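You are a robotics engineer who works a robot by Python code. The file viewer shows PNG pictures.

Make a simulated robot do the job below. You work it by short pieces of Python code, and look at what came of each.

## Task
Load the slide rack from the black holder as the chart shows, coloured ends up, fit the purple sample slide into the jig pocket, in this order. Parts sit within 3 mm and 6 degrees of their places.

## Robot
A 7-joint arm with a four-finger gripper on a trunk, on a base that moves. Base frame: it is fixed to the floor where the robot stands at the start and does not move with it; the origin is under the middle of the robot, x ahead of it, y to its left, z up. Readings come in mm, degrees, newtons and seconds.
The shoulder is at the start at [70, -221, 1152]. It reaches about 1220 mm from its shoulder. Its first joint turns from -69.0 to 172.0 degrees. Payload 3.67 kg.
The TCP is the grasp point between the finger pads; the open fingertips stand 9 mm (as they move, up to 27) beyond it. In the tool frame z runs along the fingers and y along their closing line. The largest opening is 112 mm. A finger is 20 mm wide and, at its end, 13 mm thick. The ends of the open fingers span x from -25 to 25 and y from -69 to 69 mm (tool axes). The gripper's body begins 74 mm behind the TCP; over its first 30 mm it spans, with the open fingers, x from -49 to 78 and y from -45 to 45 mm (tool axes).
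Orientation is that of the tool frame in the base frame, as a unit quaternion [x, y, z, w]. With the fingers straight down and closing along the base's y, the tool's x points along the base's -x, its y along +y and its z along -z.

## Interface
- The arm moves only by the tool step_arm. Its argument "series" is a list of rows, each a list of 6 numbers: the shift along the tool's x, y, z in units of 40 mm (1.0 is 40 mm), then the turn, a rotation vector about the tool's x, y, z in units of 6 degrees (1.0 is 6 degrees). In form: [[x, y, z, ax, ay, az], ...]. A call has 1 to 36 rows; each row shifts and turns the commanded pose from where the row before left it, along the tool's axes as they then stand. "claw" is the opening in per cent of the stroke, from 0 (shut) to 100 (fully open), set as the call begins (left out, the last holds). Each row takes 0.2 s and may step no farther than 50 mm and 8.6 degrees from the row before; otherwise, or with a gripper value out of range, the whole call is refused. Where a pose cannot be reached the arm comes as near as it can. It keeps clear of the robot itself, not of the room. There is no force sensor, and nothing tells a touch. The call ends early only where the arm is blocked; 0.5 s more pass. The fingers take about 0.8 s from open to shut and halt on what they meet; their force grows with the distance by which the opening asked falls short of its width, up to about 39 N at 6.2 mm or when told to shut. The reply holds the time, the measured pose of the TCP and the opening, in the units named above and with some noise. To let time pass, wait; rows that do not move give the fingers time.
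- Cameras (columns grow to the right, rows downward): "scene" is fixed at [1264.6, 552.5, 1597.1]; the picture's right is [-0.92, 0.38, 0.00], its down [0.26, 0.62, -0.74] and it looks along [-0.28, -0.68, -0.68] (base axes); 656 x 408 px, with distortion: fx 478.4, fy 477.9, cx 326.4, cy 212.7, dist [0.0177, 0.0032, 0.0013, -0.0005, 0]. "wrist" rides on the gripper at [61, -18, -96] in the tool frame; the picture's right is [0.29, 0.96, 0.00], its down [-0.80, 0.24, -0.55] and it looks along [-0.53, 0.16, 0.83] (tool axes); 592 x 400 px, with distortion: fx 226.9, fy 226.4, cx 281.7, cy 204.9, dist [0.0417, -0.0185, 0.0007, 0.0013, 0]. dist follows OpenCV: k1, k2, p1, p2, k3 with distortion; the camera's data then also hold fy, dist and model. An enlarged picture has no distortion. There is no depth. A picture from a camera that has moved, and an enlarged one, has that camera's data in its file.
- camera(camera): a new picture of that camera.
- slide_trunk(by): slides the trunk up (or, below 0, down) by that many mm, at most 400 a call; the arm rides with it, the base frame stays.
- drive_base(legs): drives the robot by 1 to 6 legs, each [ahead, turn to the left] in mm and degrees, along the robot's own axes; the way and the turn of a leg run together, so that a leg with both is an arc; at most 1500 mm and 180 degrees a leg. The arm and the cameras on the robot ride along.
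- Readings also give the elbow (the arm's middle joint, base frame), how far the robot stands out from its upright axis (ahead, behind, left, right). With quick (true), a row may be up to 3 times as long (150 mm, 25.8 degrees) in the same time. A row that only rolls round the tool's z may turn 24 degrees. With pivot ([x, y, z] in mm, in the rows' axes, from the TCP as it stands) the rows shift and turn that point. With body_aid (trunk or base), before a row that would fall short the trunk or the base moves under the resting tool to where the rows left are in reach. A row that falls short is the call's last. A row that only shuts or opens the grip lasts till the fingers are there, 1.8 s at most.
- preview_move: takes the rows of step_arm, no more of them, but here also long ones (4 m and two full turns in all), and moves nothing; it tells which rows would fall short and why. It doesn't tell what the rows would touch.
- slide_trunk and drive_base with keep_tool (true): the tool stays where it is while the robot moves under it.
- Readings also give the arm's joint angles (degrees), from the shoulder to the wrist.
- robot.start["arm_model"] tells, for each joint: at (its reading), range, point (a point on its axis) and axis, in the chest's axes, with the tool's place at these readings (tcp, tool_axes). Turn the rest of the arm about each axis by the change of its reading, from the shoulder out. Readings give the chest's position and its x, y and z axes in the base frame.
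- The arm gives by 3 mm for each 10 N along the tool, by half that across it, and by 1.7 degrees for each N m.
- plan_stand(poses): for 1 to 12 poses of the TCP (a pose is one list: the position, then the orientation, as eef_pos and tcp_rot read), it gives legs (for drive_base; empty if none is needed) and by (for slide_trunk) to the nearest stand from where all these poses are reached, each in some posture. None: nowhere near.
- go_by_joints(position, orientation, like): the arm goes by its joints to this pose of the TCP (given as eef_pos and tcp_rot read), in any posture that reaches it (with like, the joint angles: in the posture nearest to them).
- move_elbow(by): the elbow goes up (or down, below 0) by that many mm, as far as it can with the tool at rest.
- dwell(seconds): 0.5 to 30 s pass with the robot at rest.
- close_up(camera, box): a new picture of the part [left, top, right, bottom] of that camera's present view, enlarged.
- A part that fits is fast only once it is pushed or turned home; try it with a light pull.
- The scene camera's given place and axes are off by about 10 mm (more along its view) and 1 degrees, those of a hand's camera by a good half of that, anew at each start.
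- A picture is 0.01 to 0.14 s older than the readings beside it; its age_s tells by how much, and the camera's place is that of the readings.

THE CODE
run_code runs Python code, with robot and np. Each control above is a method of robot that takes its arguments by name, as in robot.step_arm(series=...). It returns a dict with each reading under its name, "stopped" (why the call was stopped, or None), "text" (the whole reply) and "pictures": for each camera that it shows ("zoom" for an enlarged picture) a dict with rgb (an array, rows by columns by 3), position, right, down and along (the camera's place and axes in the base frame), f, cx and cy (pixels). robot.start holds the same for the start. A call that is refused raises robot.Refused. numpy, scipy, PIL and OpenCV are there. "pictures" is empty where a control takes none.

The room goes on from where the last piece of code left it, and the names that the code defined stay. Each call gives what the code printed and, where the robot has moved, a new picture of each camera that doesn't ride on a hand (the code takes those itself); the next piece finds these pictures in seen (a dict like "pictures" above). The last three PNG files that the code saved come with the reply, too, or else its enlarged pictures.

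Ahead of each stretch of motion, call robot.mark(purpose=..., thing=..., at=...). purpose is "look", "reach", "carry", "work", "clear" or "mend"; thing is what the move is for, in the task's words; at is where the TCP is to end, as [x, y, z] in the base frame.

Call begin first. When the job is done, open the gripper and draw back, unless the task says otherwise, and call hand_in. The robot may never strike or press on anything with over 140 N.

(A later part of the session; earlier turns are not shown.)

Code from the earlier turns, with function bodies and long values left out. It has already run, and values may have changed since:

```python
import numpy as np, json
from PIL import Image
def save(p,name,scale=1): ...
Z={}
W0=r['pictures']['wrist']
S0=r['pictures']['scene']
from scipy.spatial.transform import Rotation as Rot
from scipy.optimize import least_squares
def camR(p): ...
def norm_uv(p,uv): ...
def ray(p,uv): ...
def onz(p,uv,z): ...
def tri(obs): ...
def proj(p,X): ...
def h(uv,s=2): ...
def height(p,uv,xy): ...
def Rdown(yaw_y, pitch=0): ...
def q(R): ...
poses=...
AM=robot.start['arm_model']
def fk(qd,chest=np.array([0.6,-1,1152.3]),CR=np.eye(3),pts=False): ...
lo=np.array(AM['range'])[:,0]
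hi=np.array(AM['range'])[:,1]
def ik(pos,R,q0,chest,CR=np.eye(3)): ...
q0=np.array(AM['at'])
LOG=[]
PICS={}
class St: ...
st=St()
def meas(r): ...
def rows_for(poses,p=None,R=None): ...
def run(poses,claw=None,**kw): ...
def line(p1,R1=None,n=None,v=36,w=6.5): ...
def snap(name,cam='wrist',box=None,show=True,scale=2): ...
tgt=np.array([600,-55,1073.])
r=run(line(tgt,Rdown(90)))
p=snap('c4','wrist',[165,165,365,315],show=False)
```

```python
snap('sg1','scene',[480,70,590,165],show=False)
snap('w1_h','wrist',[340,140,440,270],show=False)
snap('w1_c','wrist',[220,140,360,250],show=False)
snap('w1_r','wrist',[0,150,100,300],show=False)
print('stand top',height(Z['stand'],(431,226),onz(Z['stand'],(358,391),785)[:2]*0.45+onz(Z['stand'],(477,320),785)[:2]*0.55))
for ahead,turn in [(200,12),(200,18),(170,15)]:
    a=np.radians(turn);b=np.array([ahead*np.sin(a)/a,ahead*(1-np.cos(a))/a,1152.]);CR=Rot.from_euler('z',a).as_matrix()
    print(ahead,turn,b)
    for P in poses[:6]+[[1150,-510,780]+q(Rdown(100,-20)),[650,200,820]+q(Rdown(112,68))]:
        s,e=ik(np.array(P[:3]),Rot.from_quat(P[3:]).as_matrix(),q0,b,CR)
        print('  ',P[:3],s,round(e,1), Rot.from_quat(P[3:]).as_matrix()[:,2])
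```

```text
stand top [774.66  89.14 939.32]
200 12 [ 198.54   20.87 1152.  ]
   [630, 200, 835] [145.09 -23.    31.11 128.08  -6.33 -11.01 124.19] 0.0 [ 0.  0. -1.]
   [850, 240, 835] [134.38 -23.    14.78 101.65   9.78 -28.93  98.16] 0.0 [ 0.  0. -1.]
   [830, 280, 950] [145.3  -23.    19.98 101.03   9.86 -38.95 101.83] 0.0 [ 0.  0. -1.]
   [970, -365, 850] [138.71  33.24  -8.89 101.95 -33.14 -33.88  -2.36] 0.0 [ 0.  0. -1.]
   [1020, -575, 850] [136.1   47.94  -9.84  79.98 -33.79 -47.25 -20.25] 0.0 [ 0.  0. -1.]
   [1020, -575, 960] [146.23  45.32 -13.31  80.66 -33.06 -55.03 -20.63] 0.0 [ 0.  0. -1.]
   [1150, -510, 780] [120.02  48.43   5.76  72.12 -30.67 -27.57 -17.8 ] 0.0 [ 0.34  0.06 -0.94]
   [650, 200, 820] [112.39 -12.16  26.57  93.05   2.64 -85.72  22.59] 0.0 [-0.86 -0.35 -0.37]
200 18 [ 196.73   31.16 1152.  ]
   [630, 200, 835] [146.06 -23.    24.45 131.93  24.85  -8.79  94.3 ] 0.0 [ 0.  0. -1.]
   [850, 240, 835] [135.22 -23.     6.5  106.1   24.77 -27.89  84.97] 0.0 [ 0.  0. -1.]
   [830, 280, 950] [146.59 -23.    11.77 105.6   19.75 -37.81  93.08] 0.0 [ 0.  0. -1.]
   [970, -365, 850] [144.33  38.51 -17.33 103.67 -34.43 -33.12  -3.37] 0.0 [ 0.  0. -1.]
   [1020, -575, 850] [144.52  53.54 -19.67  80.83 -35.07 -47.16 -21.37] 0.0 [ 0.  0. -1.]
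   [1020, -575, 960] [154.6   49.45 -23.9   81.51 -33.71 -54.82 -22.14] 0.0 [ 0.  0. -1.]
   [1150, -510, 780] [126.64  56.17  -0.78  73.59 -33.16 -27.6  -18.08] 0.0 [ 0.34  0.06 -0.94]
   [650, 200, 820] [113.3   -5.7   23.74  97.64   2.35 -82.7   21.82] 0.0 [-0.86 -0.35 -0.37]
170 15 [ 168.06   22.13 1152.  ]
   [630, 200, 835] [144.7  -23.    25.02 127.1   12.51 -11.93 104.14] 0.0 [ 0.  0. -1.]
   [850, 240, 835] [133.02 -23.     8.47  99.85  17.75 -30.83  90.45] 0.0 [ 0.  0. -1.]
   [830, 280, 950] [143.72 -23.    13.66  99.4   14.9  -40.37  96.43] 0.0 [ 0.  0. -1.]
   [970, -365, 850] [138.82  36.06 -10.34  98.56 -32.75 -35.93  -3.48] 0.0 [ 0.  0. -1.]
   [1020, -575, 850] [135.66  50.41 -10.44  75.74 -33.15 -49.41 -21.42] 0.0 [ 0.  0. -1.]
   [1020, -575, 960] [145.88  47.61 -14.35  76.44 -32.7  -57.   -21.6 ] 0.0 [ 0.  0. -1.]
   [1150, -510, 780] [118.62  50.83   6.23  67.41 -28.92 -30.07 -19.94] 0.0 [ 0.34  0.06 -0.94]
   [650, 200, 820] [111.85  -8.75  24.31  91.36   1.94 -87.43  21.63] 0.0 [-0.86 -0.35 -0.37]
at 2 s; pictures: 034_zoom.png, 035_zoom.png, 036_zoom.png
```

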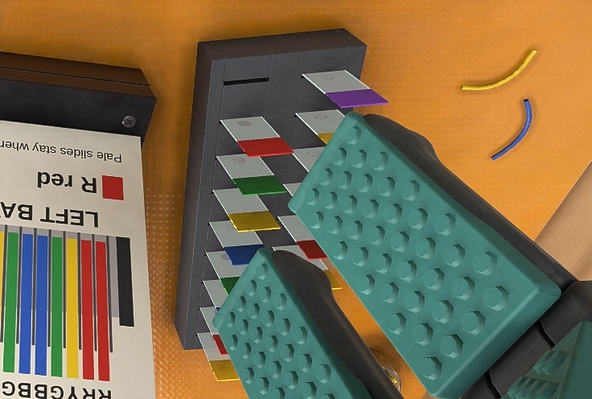

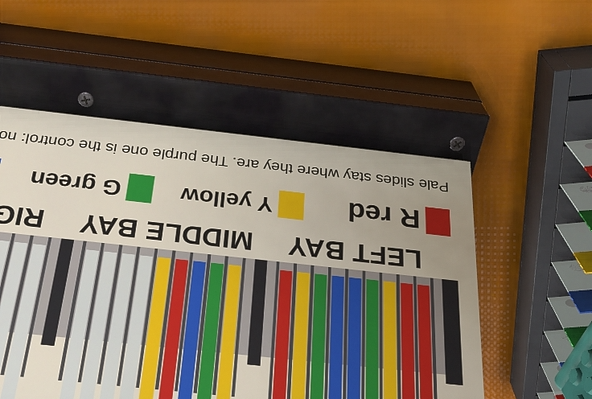

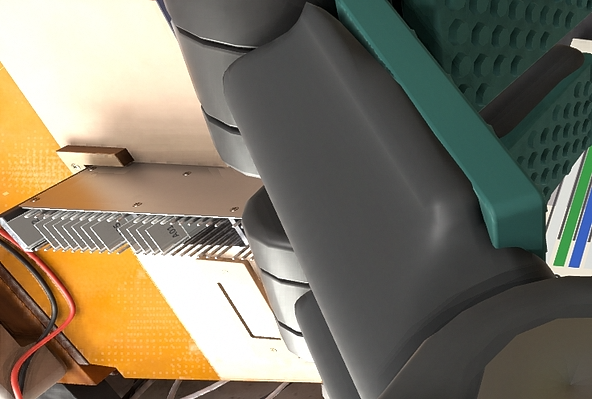

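```python
a=np.radians(15);b=np.array([190*np.sin(a)/a,190*(1-np.cos(a))/a,0]);CR=Rot.from_euler('z',a).as_matrix()
exp=b+CR@st.p
robot.mark(purpose='reach',thing='slides in the black holder',at=exp.tolist())
r=robot.drive_base(legs=[[190,15]])
print(r['text'],exp)
st.r=r;st.p,st.R=meas(r)
p=snap('W2');print(p['position'],p['position']-(p['tcp'][0]+p['tcp'][1]@[61,-18,-96]))
```

```text
clock: 3.4
eef_pos: [785.4, 134.3, 1071.9]
tcp_rot: [-0.136, 0.991, -0.001, 0.0]
finger_gap: 111.8
joint angles: [159.2, -0.5, 20.1, 118.7, -9.8, -42.0, 26.4]
elbow: [520.9, -93.9, 1625.8]
trunk travel left (down, up): [-600.0, 240.0]
robot x, y, heading: [189.3, 23.7, 15.6]
stands out: [671.0, 280.0, 300.0, 300.0]
chest position: [190.7, 26.7, 1151.7]
chest axes: [[0.9632, 0.2687, -0.001], [-0.2687, 0.9632, 0.0], [0.001, 0.0003, 1.0]] [ 781.63  126.89 1073.  ]
[ 732.2  100.4 1166.4] [ 0.72 -0.32 -1.55]
at 3 s; pictures: scene, W2.png
```

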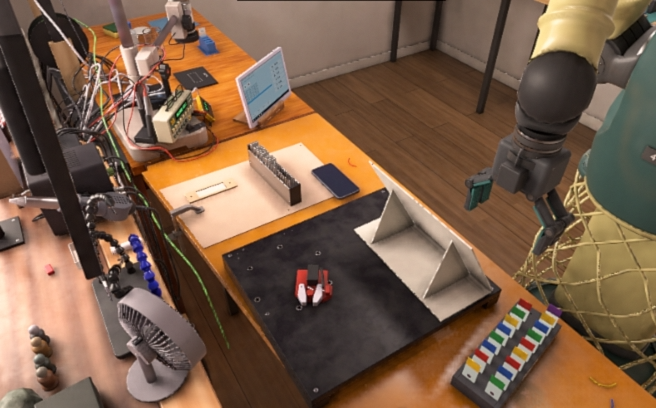

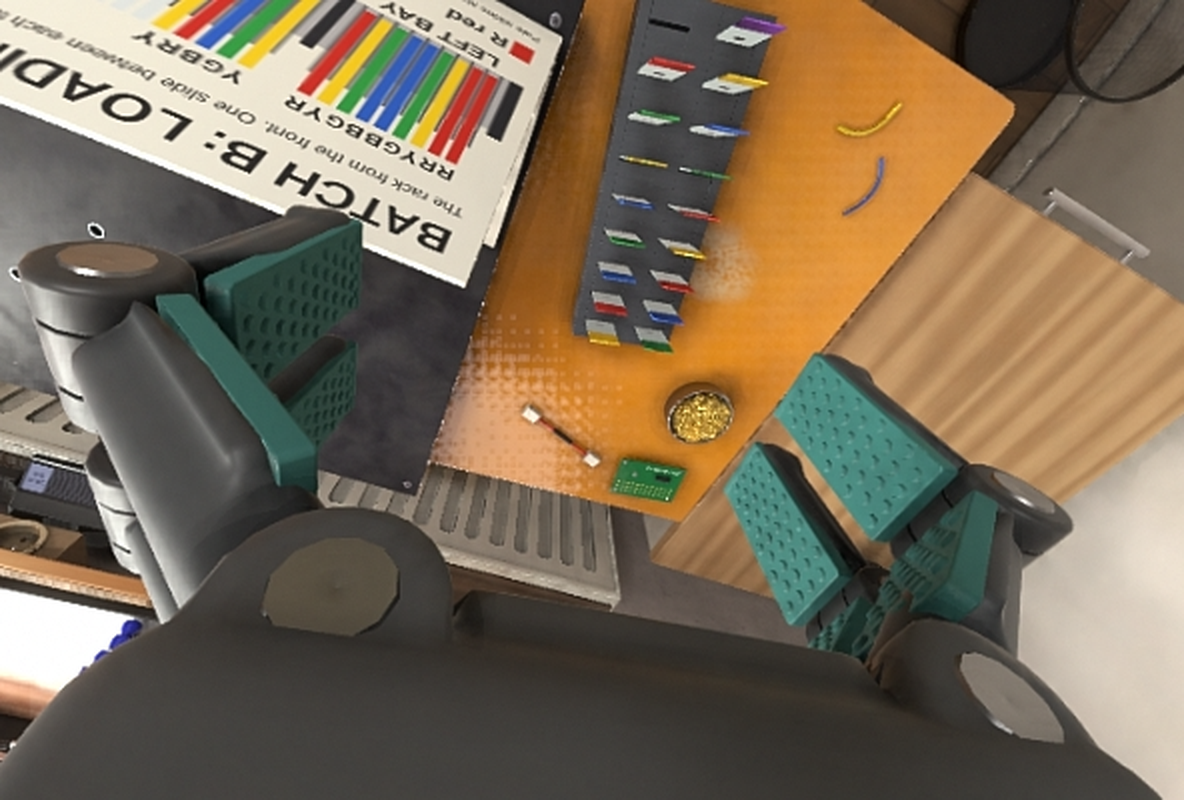

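```python
snap('sg2','scene',[460,150,580,260],show=False)
snap('w2_a','wrist',[290,0,400,75])
snap('w2_b','wrist',[280,55,390,130])
snap('w2_c','wrist',[265,110,375,185])
snap('w2_d','wrist',[180,0,310,90],show=False)
snap('w2_e','wrist',[180,180,350,270],show=False)
print(PICS['w2_a']['f'])
```

```text
1232.0
at 3 s; pictures: w2_a.png, w2_b.png, w2_c.png
```

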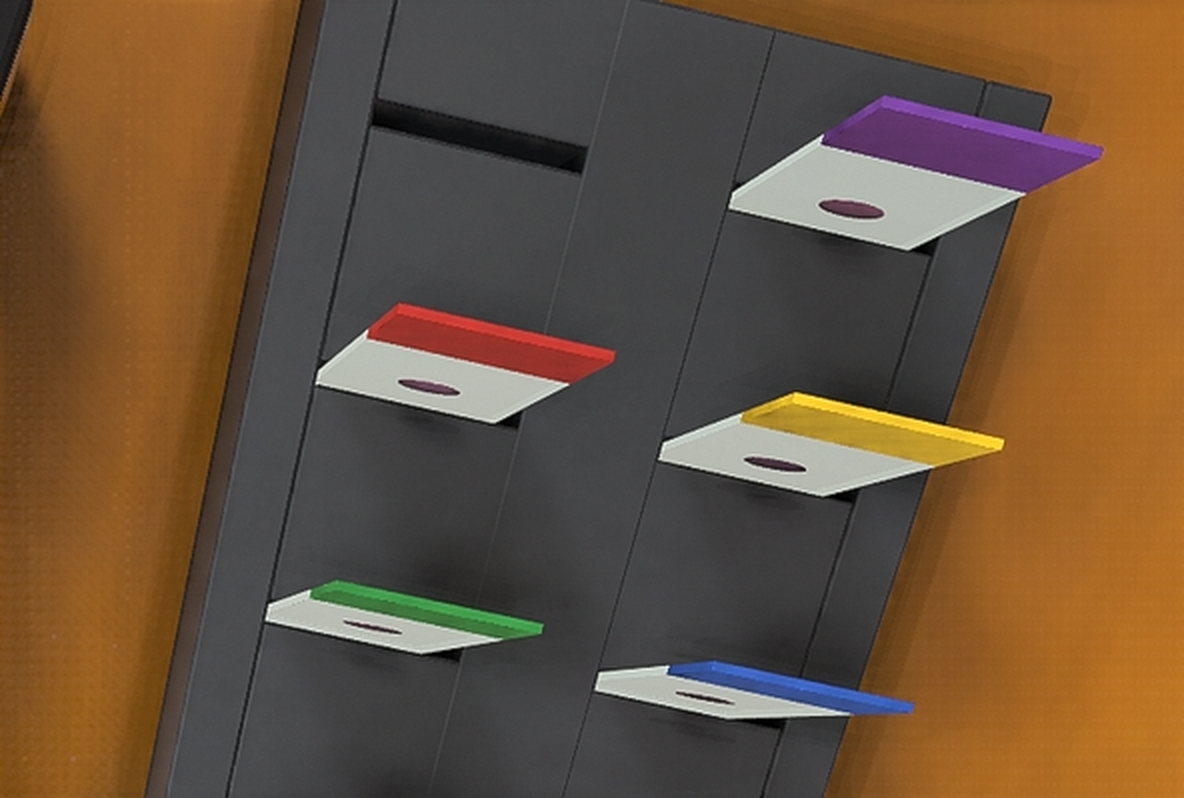

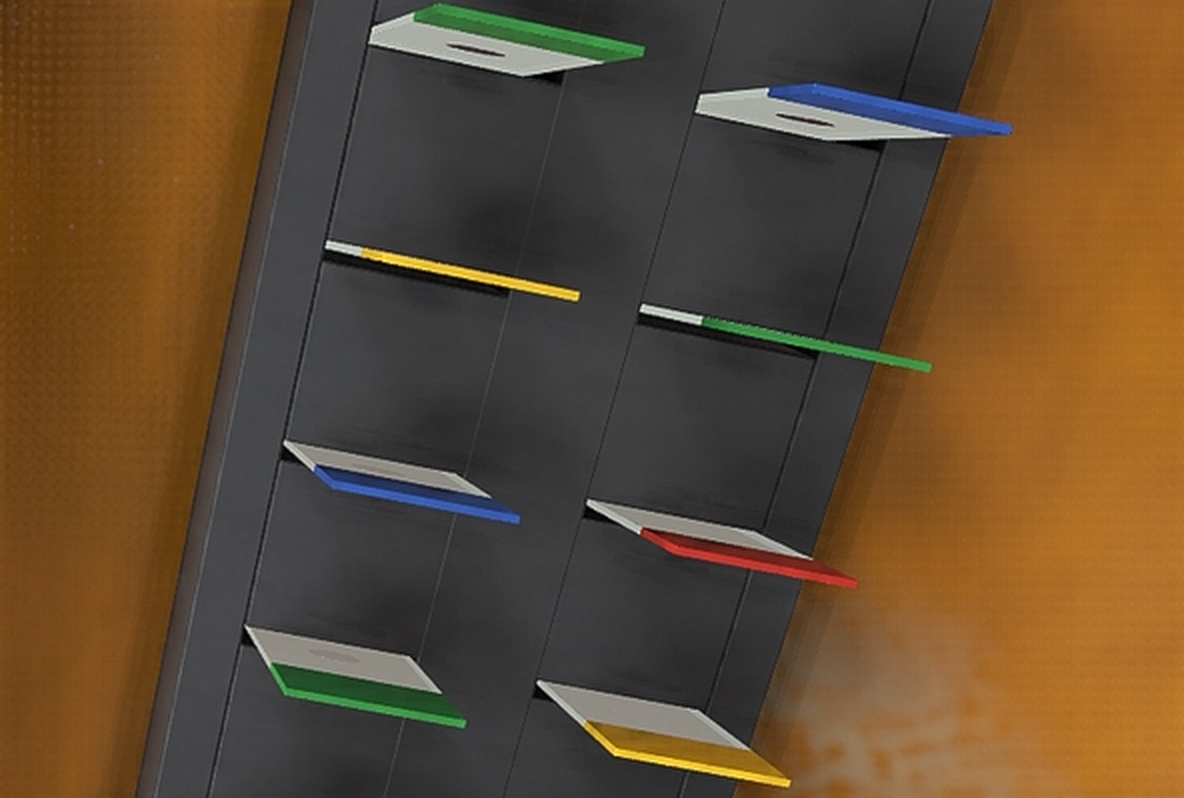

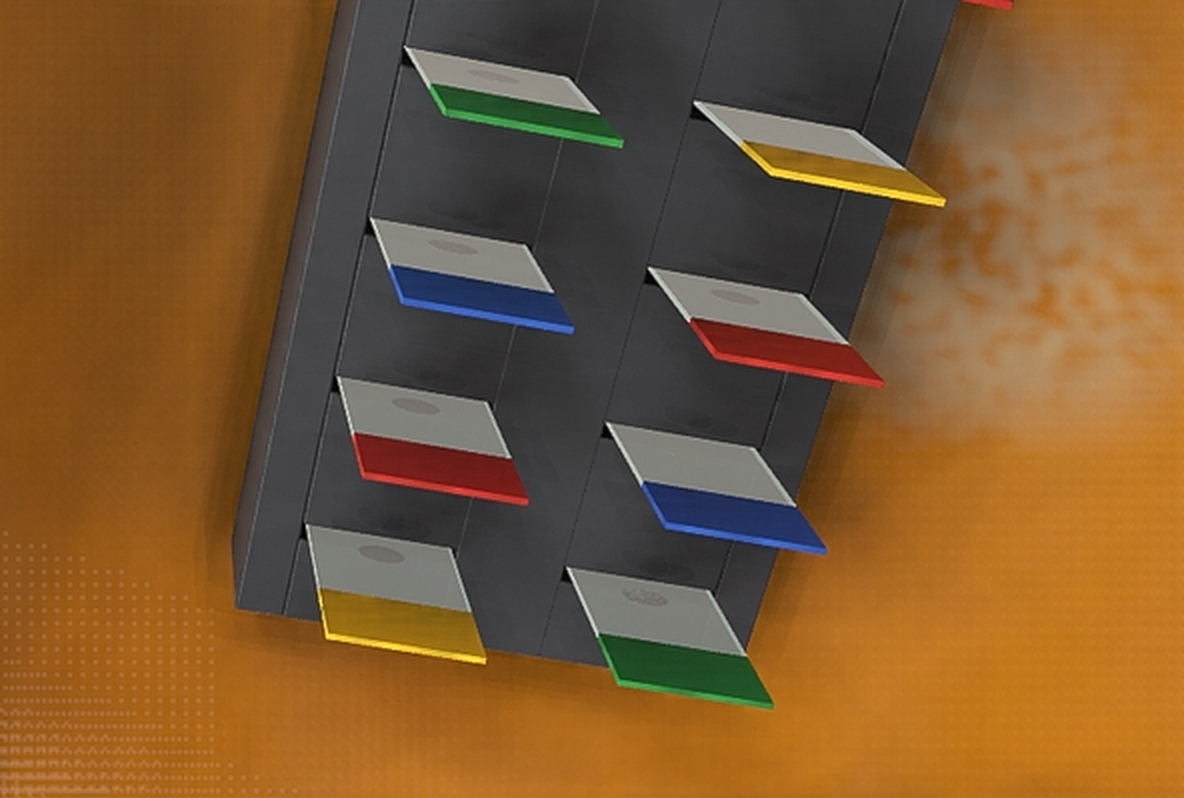

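```python
snap('s_h1','scene',[470,290,580,358])
snap('s_h2','scene',[440,340,550,408])
print(PICS['s_h1']['f'])
```

```text
2874.8
at 3 s; pictures: s_h1.png, s_h2.png
```

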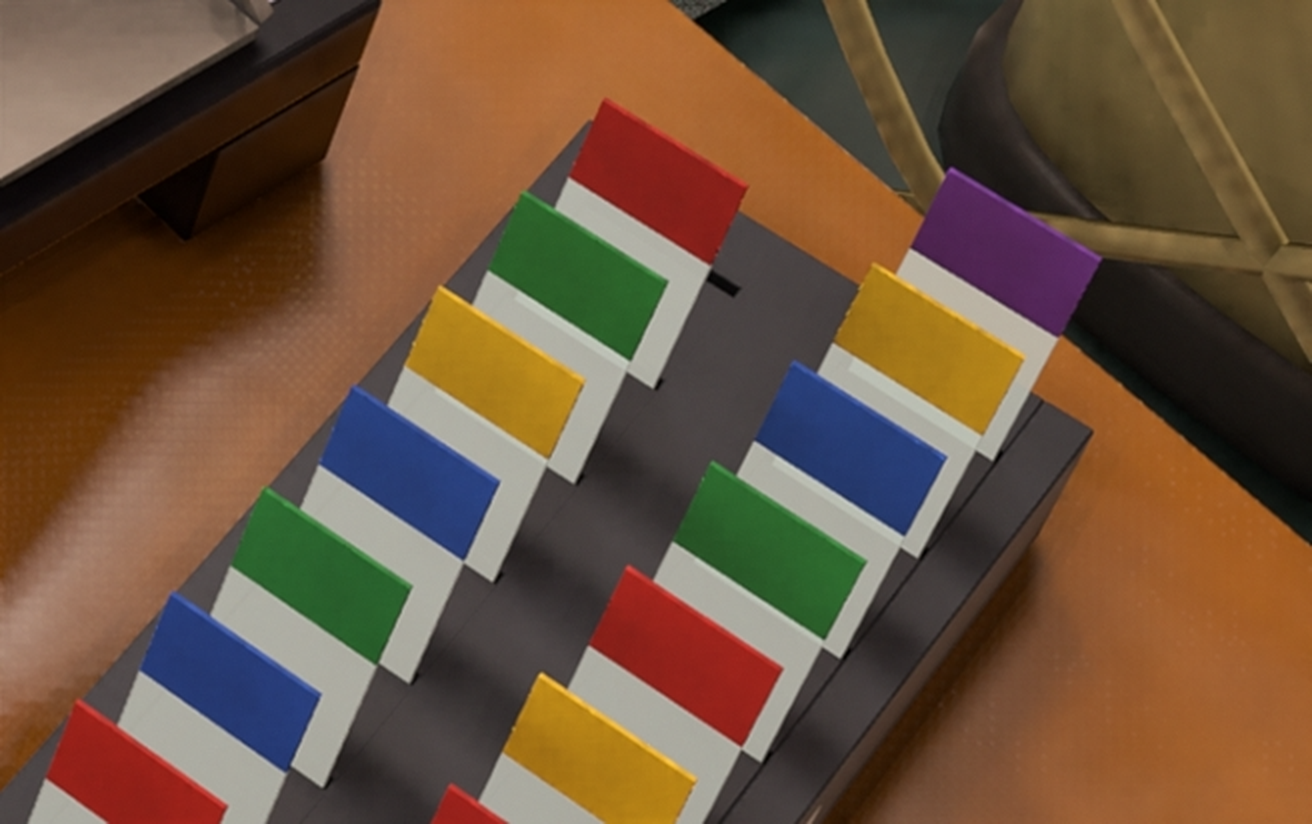

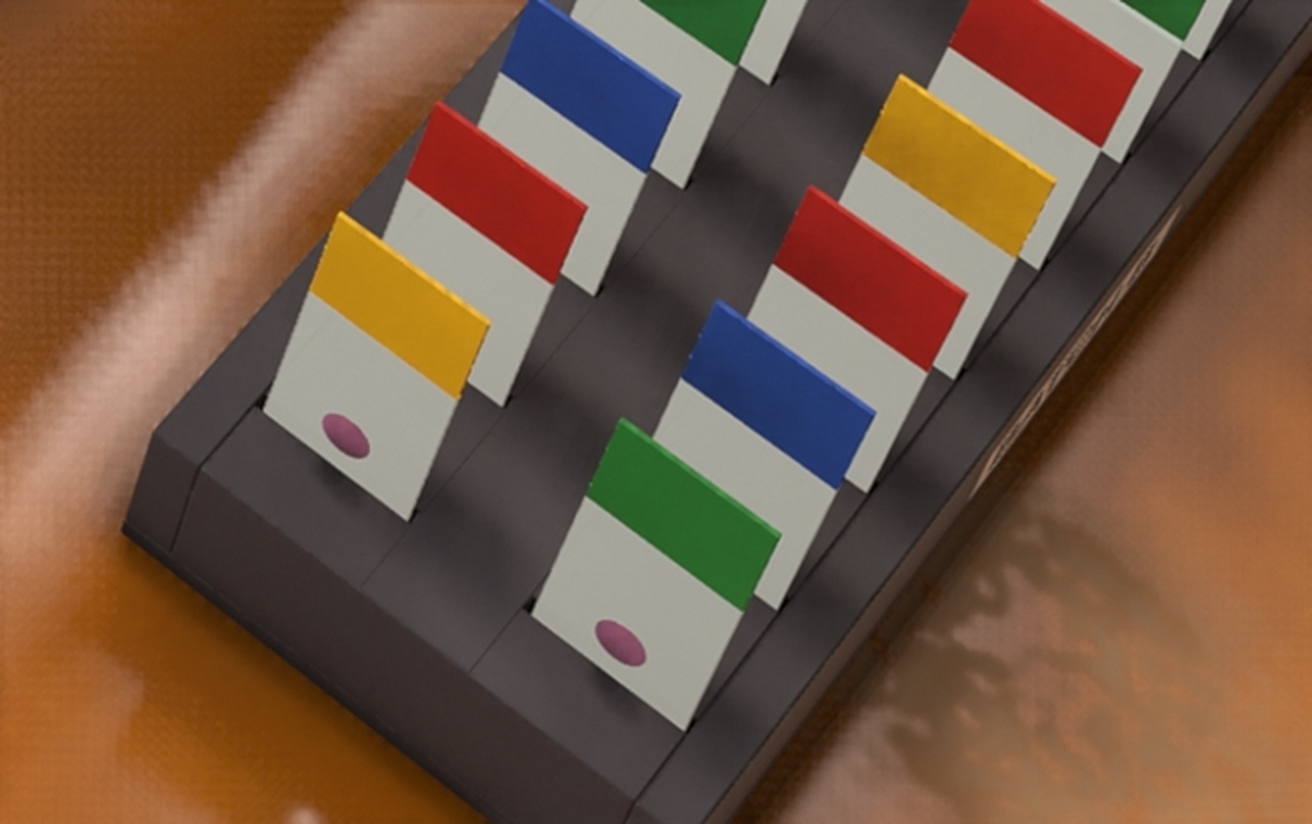

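```python
OBS=[]  # (pic, name, uv(1x), sigma px)
def add(pic,d,s=2,sig=0.8):
    for k,v in d.items(): OBS.append((pic,k,h(v,s) if s!=1 else np.array(v,float),sig))
def sl(pic,lst,s=2,sig=0.8):
    d={}
    for c,i,Rr,L in lst:
        if Rr: d[('s',c,i,-1)]=Rr
        if L: d[('s',c,i,1)]=L
    add(pic,d,s,sig)
sl('w2_a',[(1,0,(883,101),(1102,151)),(1,1,(796,398),(1003,444)),(1,2,(713,667),(913,708)),(0,1,(401,309),(614,356)),(0,2,(336,586),(543,630))])
sl('w2_b',[(0,2,(436,8),(643,51)),(1,2,(812,89),(1011,130)),(0,3,None,(578,296)),(1,3,None,(931,368)),(0,4,(333,484),(519,519)),(1,4,(675,550),(857,583)),(0,5,(285,692),(465,724)),(1,5,(614,752),(789,783))])
sl('w2_c',[(0,5,(443,112),(623,144)),(1,5,(770,173),(945,203)),(0,6,(402,300),(574,329)),(1,6,(716,356),(884,384)),(0,7,(363,475),(528,501)),(1,7,(666,525),(827,550)),(0,8,(326,637),(486,660)),(1,8,(619,684),(773,706))])
sl('s_h1',[(0,1,(605,100),(746,187)),(0,2,(526,193),(667,282)),(0,3,(441,288),(583,382)),(0,4,(354,387),(498,482)),(0,5,(266,489),(411,587)),(0,6,(174,594),(320,694)),(0,7,(79,701),(226,805)),(1,0,(952,170),(1101,259)),(1,1,(875,265),(1023,356)),(1,2,(795,363),(945,456)),(1,3,(713,463),(865,561)),(1,4,(628,567),(782,668)),(1,5,(541,675),(695,779))])
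sl('s_h2',[(0,8,(341,213),(489,323)),(0,7,(439,102),(586,207)),(0,6,None,(680,96)),(1,5,(901,75),(1055,181)),(1,6,(810,187),(966,295)),(1,7,(717,302),(875,412)),(1,8,(623,420),(780,534))])
sl('h1',[(1,0,(782,395),(931,381)),(1,1,(730,522),(873,509)),(1,2,None,(821,627)),(0,1,None,(607,532))])
sl('w1_h',[(1,0,(341,106),(388,102)),(0,1,(249,155),(294,152)),(0,2,(245,194),(287,191)),(0,3,(239,231),(280,228))],1,1.0)
add('w2_a',{'hNL':(1052,96)});add('w2_c',{'hFR':(237,608)})
add('s_h1',{'hNL':(1093,431),'hNR':(590,122)});add('s_h2',{'hFR':(155,431)})
add('h1',{'hNL':(808,189),'hNR':(318,235)});add('w1_h',{'hNL':(367,43),'hNR':(213,60)},1,1.2)
add('w1_c',{'sc1':(457.5,143.5),'sc2':(85,99.5)},1,0.8)
save(PICS['w2_d'],'a.png',2);save(PICS['w0_2'],'b.png',2);save(PICS['w1_r'],'c.png',2)
```

```text
at 3 s; pictures: a.png, b.png, c.png
```

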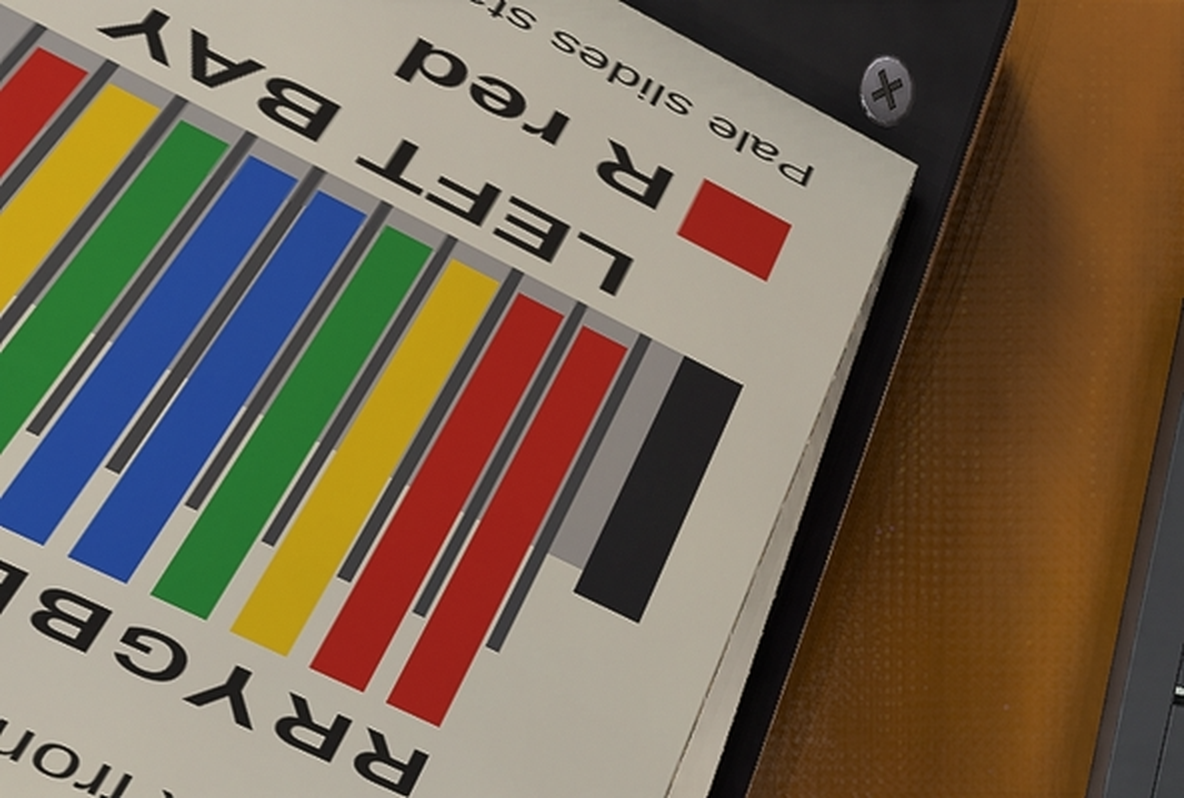

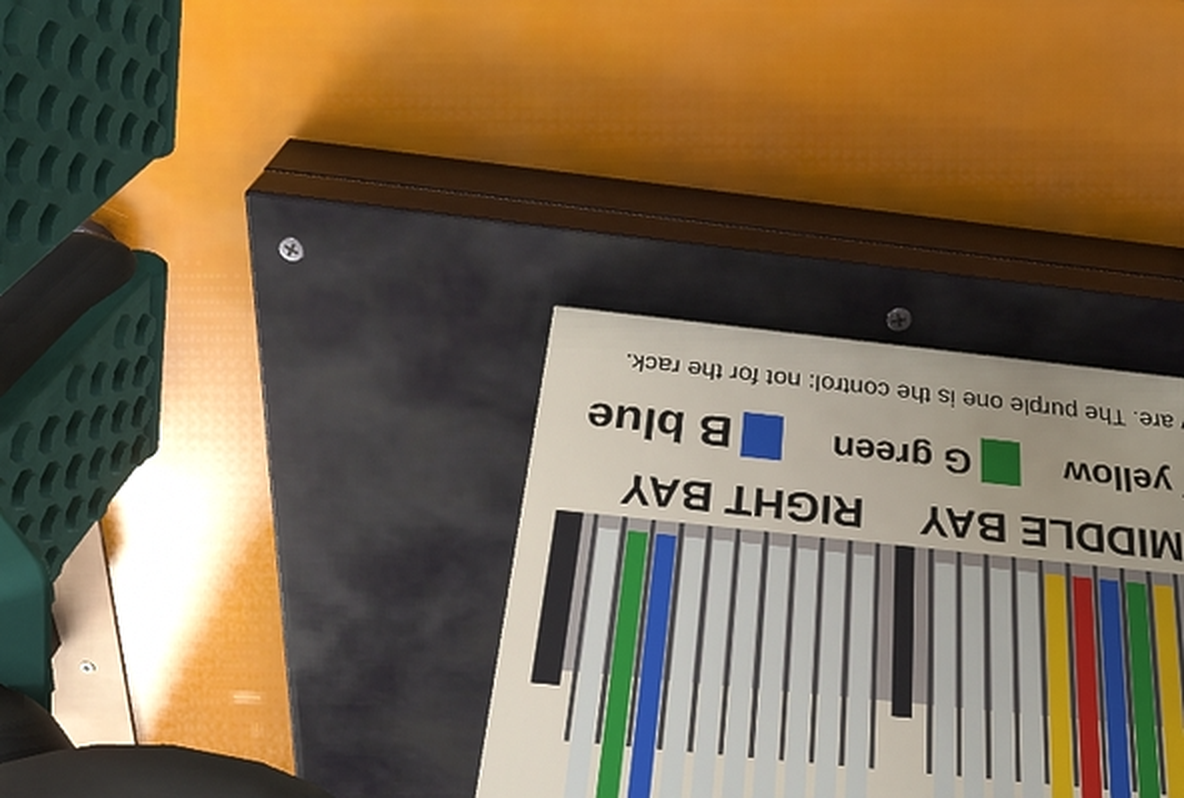

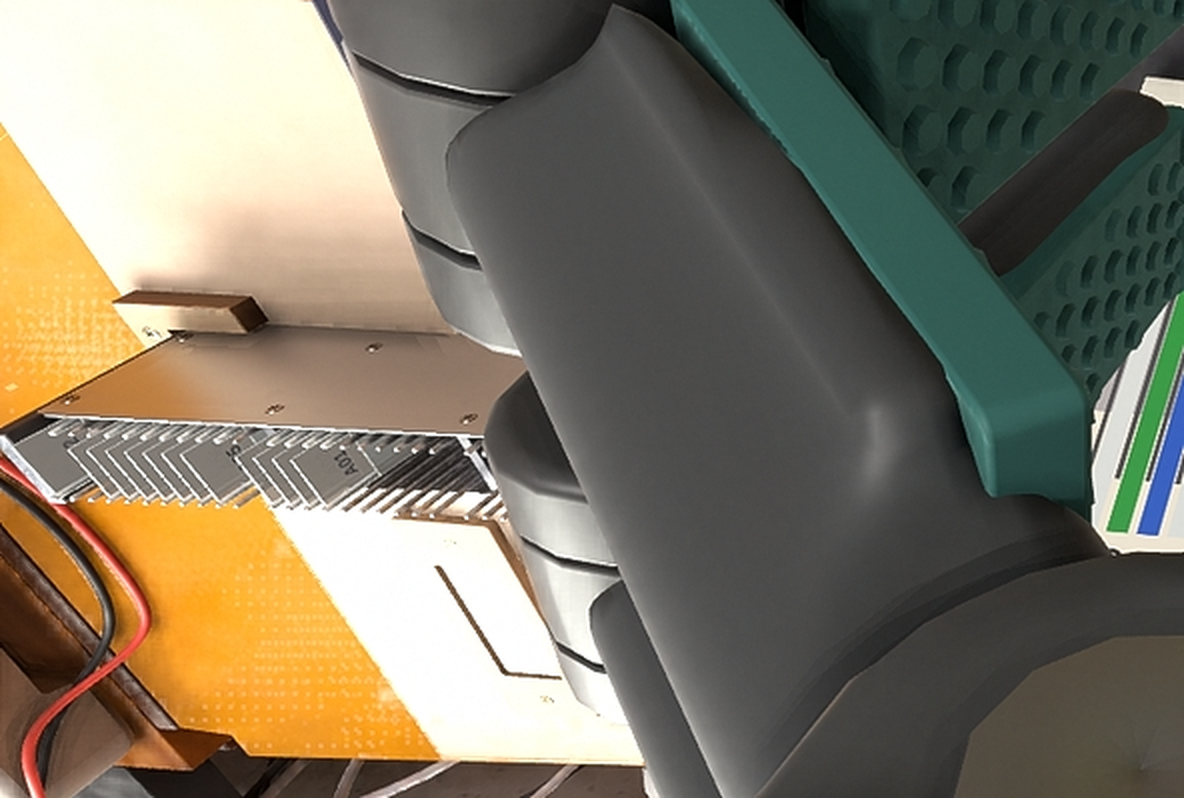

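```python
add('w2_d',{'sc1':(887,90)});add('w0_2',{'sc2':(898,319),'sc3':(291,249),'ps1':(87,667)})
add('stand',{'sc3':(227,95)},1,1);add('rack',{'ps1':(369,388.5)},1,1)
add('w1_r',{'js1':(451,542),'js2':(547,699)},2,1.2);add('jig',{'js1':(463,122.5),'js2':(199.5,217)},1,1)
def station(p): return tuple(np.round(p['position'],1)) if p['cam']=='wrist' else 'scene'
CAL=dict(w=np.zeros(6),s=np.zeros(6),odo=np.zeros(6),st={})
PRE={station(PICS['W0']),station(PICS['W1'])}
def corr(p,cal=None):
    cal=CAL if cal is None else cal
    R=p.get('_R'); 
    if R is None: R=p['_R']=camR(p)
    t=np.array(p['position'],float);k=station(p)
    if p['cam']=='wrist':
        if k in PRE:
            o=cal['odo'];Ro=Rot.from_rotvec(np.radians(o[3:])).as_matrix();t=Ro@(t-[0,0,0])+o[:3];R=Ro@R
        if k in cal['st']:
            o=cal['st'][k];t=t+o[:3];R=Rot.from_rotvec(np.radians(o[3:])).as_matrix()@R
        c=cal['w']
    else: c=cal['s']
    t=t+R@c[:3];R=R@Rot.from_rotvec(np.radians(c[3:])).as_matrix()
    o=dict(p);o.update(position=t,right=R[:,0],down=R[:,1],along=R[:,2],_R=R);return o
def camR(p):
    if p.get('_R') is not None: return p['_R']
    R=np.array([p['right'],p['down'],p['along']],float).T
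    U,_,Vt=np.linalg.svd(R); return U@Vt
HOLD=np.array([660,150,820,22,27,45,25.])  # x,y,z of (c0,0) top centre, yaw, pitch, col spacing, width
def slide_pt(H,c,i,side=0):
    a=np.radians(H[3]);n=np.array([np.cos(a),np.sin(a),0]);l=np.array([-np.sin(a),np.cos(a),0])
    return H[:3]+n*H[4]*i+l*(H[5]*c+side*H[6]/2)
LM={}
RACK=None
def model_pt(k,H,RK,L):
    if isinstance(k,tuple) and k[0]=='s': return slide_pt(H,*k[1:])
    if isinstance(k,tuple) and k[0]=='p': return pin_pt(RK,*k[1:])
    return L[k]
def BA(st_sig=(0.25,0.04),verbose=True,extra=None):
    global HOLD,LM,RACK
    names=sorted({o[1] for o in OBS if isinstance(o[1],str)})
    for n in names:
        if n not in LM: LM[n]=tri([(corr(PICS[o[0]]),o[2]) for o in OBS if o[1]==n])[0]
    sts=sorted({station(PICS[o[0]]) for o in OBS}-{'scene'})
    nr=0 if RACK is None else len(RACK)
    x0=np.r_[CAL['w'],CAL['s'],CAL['odo'],HOLD,RACK if nr else [],np.concatenate([CAL['st'].get(k,np.zeros(6)) for k in sts]),np.concatenate([LM[n] for n in names])]
    by={}
    for o in OBS: by.setdefault(o[0],[]).append(o)
    def un(x):
        j=25+nr
        cal=dict(w=x[:6],s=x[6:12],odo=x[12:18],st={k:x[j+6*i:j+6*i+6] for i,k in enumerate(sts)})
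        j+=6*len(sts)
        return cal,x[18:25],(x[25:25+nr] if nr else None),{n:x[j+3*i:j+3*i+3] for i,n in enumerate(names)}
    def f(x,det=False):
        cal,H,RK,L=un(x);res=[];D={}
        for pn,os_ in by.items():
            p=corr(PICS[pn],cal);e=proj(p,[model_pt(o[1],H,RK,L) for o in os_])-np.array([o[2] for o in os_])
            D[pn]=e;res.append((e/np.array([o[3] for o in os_])[:,None]).ravel())
        if det: return D
        res+= [cal['w']/[4,4,4,.5,.5,.5],cal['s']/[8,8,12,.8,.8,.8],cal['odo']/[2,2,.5,.05,.05,.2]]
        for k in sts: res.append(cal['st'][k]/np.repeat(st_sig,3))
        if extra: res.append(extra(cal,H,RK,L))
        return np.concatenate(res)
    s=least_squares(f,x0,loss='soft_l1',f_scale=2,x_scale='jac')
    cal,HOLD,RACK,L=un(s.x);CAL.update(cal);LM.update(L)
    sd=np.sqrt(np.diag(np.linalg.pinv(s.jac.T@s.jac)))
    if verbose:
        print('cost',s.cost,'n',len(s.fun));print('w',CAL['w'],sd[:6]);print('s',CAL['s'],sd[6:12]);print('odo',CAL['odo']);print('H',HOLD,sd[18:25])
        if nr: print('RACK',RACK,sd[25:25+nr])
        for k in sts: print('st',k,CAL['st'][k])
        print({k:round(float(np.sqrt((v**2).mean())),2) for k,v in f(s.x,True).items()})
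        print({k:np.round(v,1).tolist() for k,v in LM.items()})
    return f(s.x,True)
D=BA()
```

```text
cost 36.07531960760678 n 264
w [-0.97  2.95  0.66  0.26  0.24  0.32] [3.43 4.05 3.6  0.12 0.16 0.19]
s [ 1.91 -1.96 27.33  0.48 -0.34  0.31] [4.52 4.08 5.46 0.14 0.17 0.16]
odo [-1.04 -1.44  0.34  0.02 -0.04 -0.08]
H [655.81 137.68 824.18  22.29  26.24  46.44  24.98] [3.64 3.61 4.31 0.22 0.14 0.24 0.13]
st (np.float64(540.4), np.float64(-72.7), np.float64(1166.2)) [-0.03 -0.03 -0.07 -0.    0.02 -0.  ]
st (np.float64(548.8), np.float64(-203.3), np.float64(1166.2)) [ 0.01  0.    0.15  0.01 -0.01  0.  ]
st (np.float64(732.2), np.float64(100.4), np.float64(1166.4)) [ 0.02  0.03 -0.08 -0.01 -0.   -0.  ]
{'w2_a': 0.48, 'w2_b': 0.53, 'w2_c': 0.54, 's_h1': 0.42, 's_h2': 0.34, 'h1': 0.26, 'w1_h': 0.62, 'w1_c': 0.12, 'w2_d': 0.05, 'w0_2': 0.23, 'stand': 0.37, 'rack': 0.39, 'w1_r': 0.34, 'jig': 0.13}
{'hFR': [876.2, 204.4, 774.7], 'hNL': [618.1, 196.2, 774.1], 'hNR': [652.7, 112.8, 774.3], 'js1': [1107.9, -537.5, 750.5], 'js2': [1218.2, -519.2, 751.1], 'ps1': [994.1, -368.2, 747.1], 'sc1': [697.8, 75.7, 790.1], 'sc2': [726.6, -111.3, 791.6], 'sc3': [757.3, -295.6, 788.8]}
at 3 s; pictures: none, as the robot has not moved
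```

```python
P=slide_pt(HOLD,1,4);RH=Rdown(HOLD[3])
tgt=P+[0,0,80]
path=line(tgt,RH,n=14)
print(robot.preview_move(series=rows_for(path))['text'])
robot.mark(purpose='reach',thing='red slide in the black holder',at=(P+[0,0,17]).tolist())
r=run(path,claw=10)
p=snap('W3');print(p['position'],p['tcp'][1].T@(p['position']-p['tcp'][0]))
snap('w3_f','wrist',[225,130,335,230])
```

```text
every row is in reach
t 8.0 n 14 pos [731.6 220.5 904.4] err [-3.7   0.03  0.22] rot err [0.22 0.13 0.14] gap 10.9 stopped None q [142.9, -8.0, 27.8, 119.2, -23.9, -26.3, 131.9]
[694.3 269.6 999.5] [ 60.04 -15.8  -94.83]
at 8 s; pictures: scene, W3.png, w3_f.png
```

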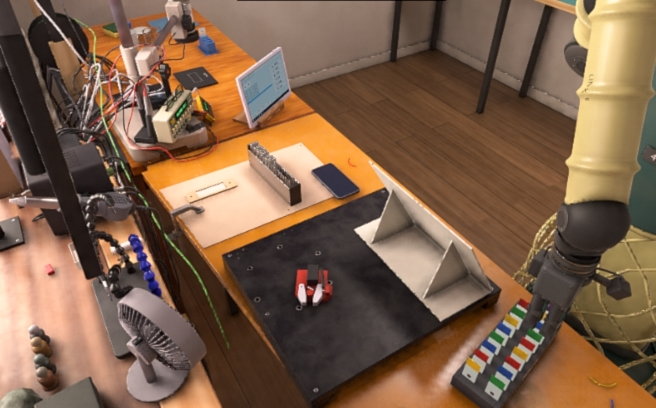

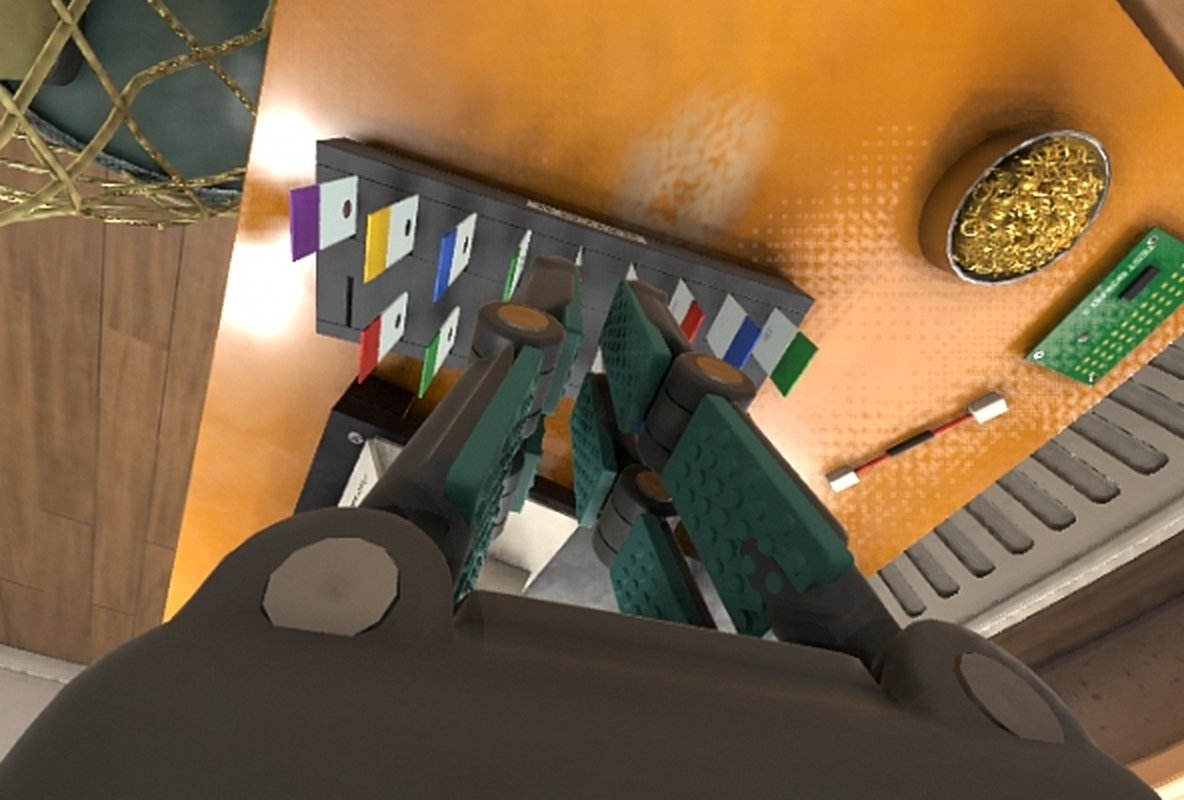

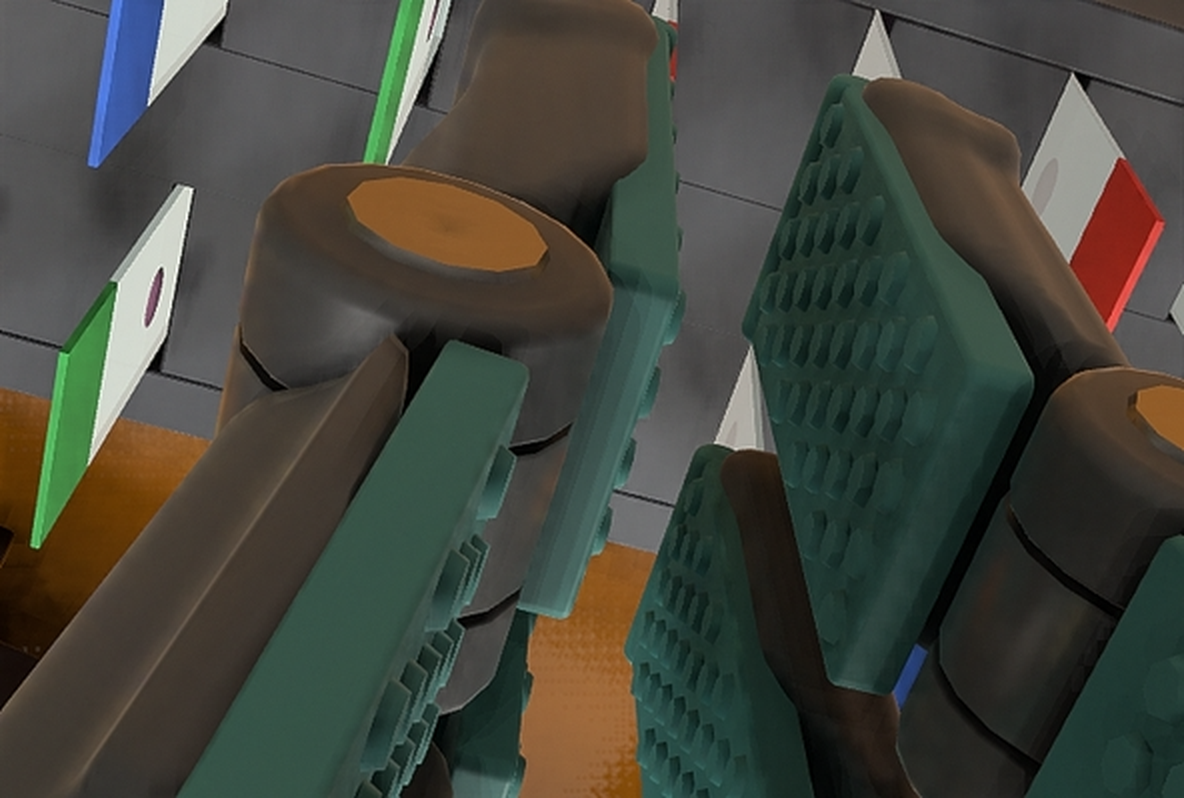

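```python
snap('w3_a','wrist',[135,60,275,205])
snap('w3_b','wrist',[315,125,425,205])
snap('sg3','scene',[490,280,600,348])
```

```text
at 8 s; pictures: w3_a.png, w3_b.png, sg3.png
```

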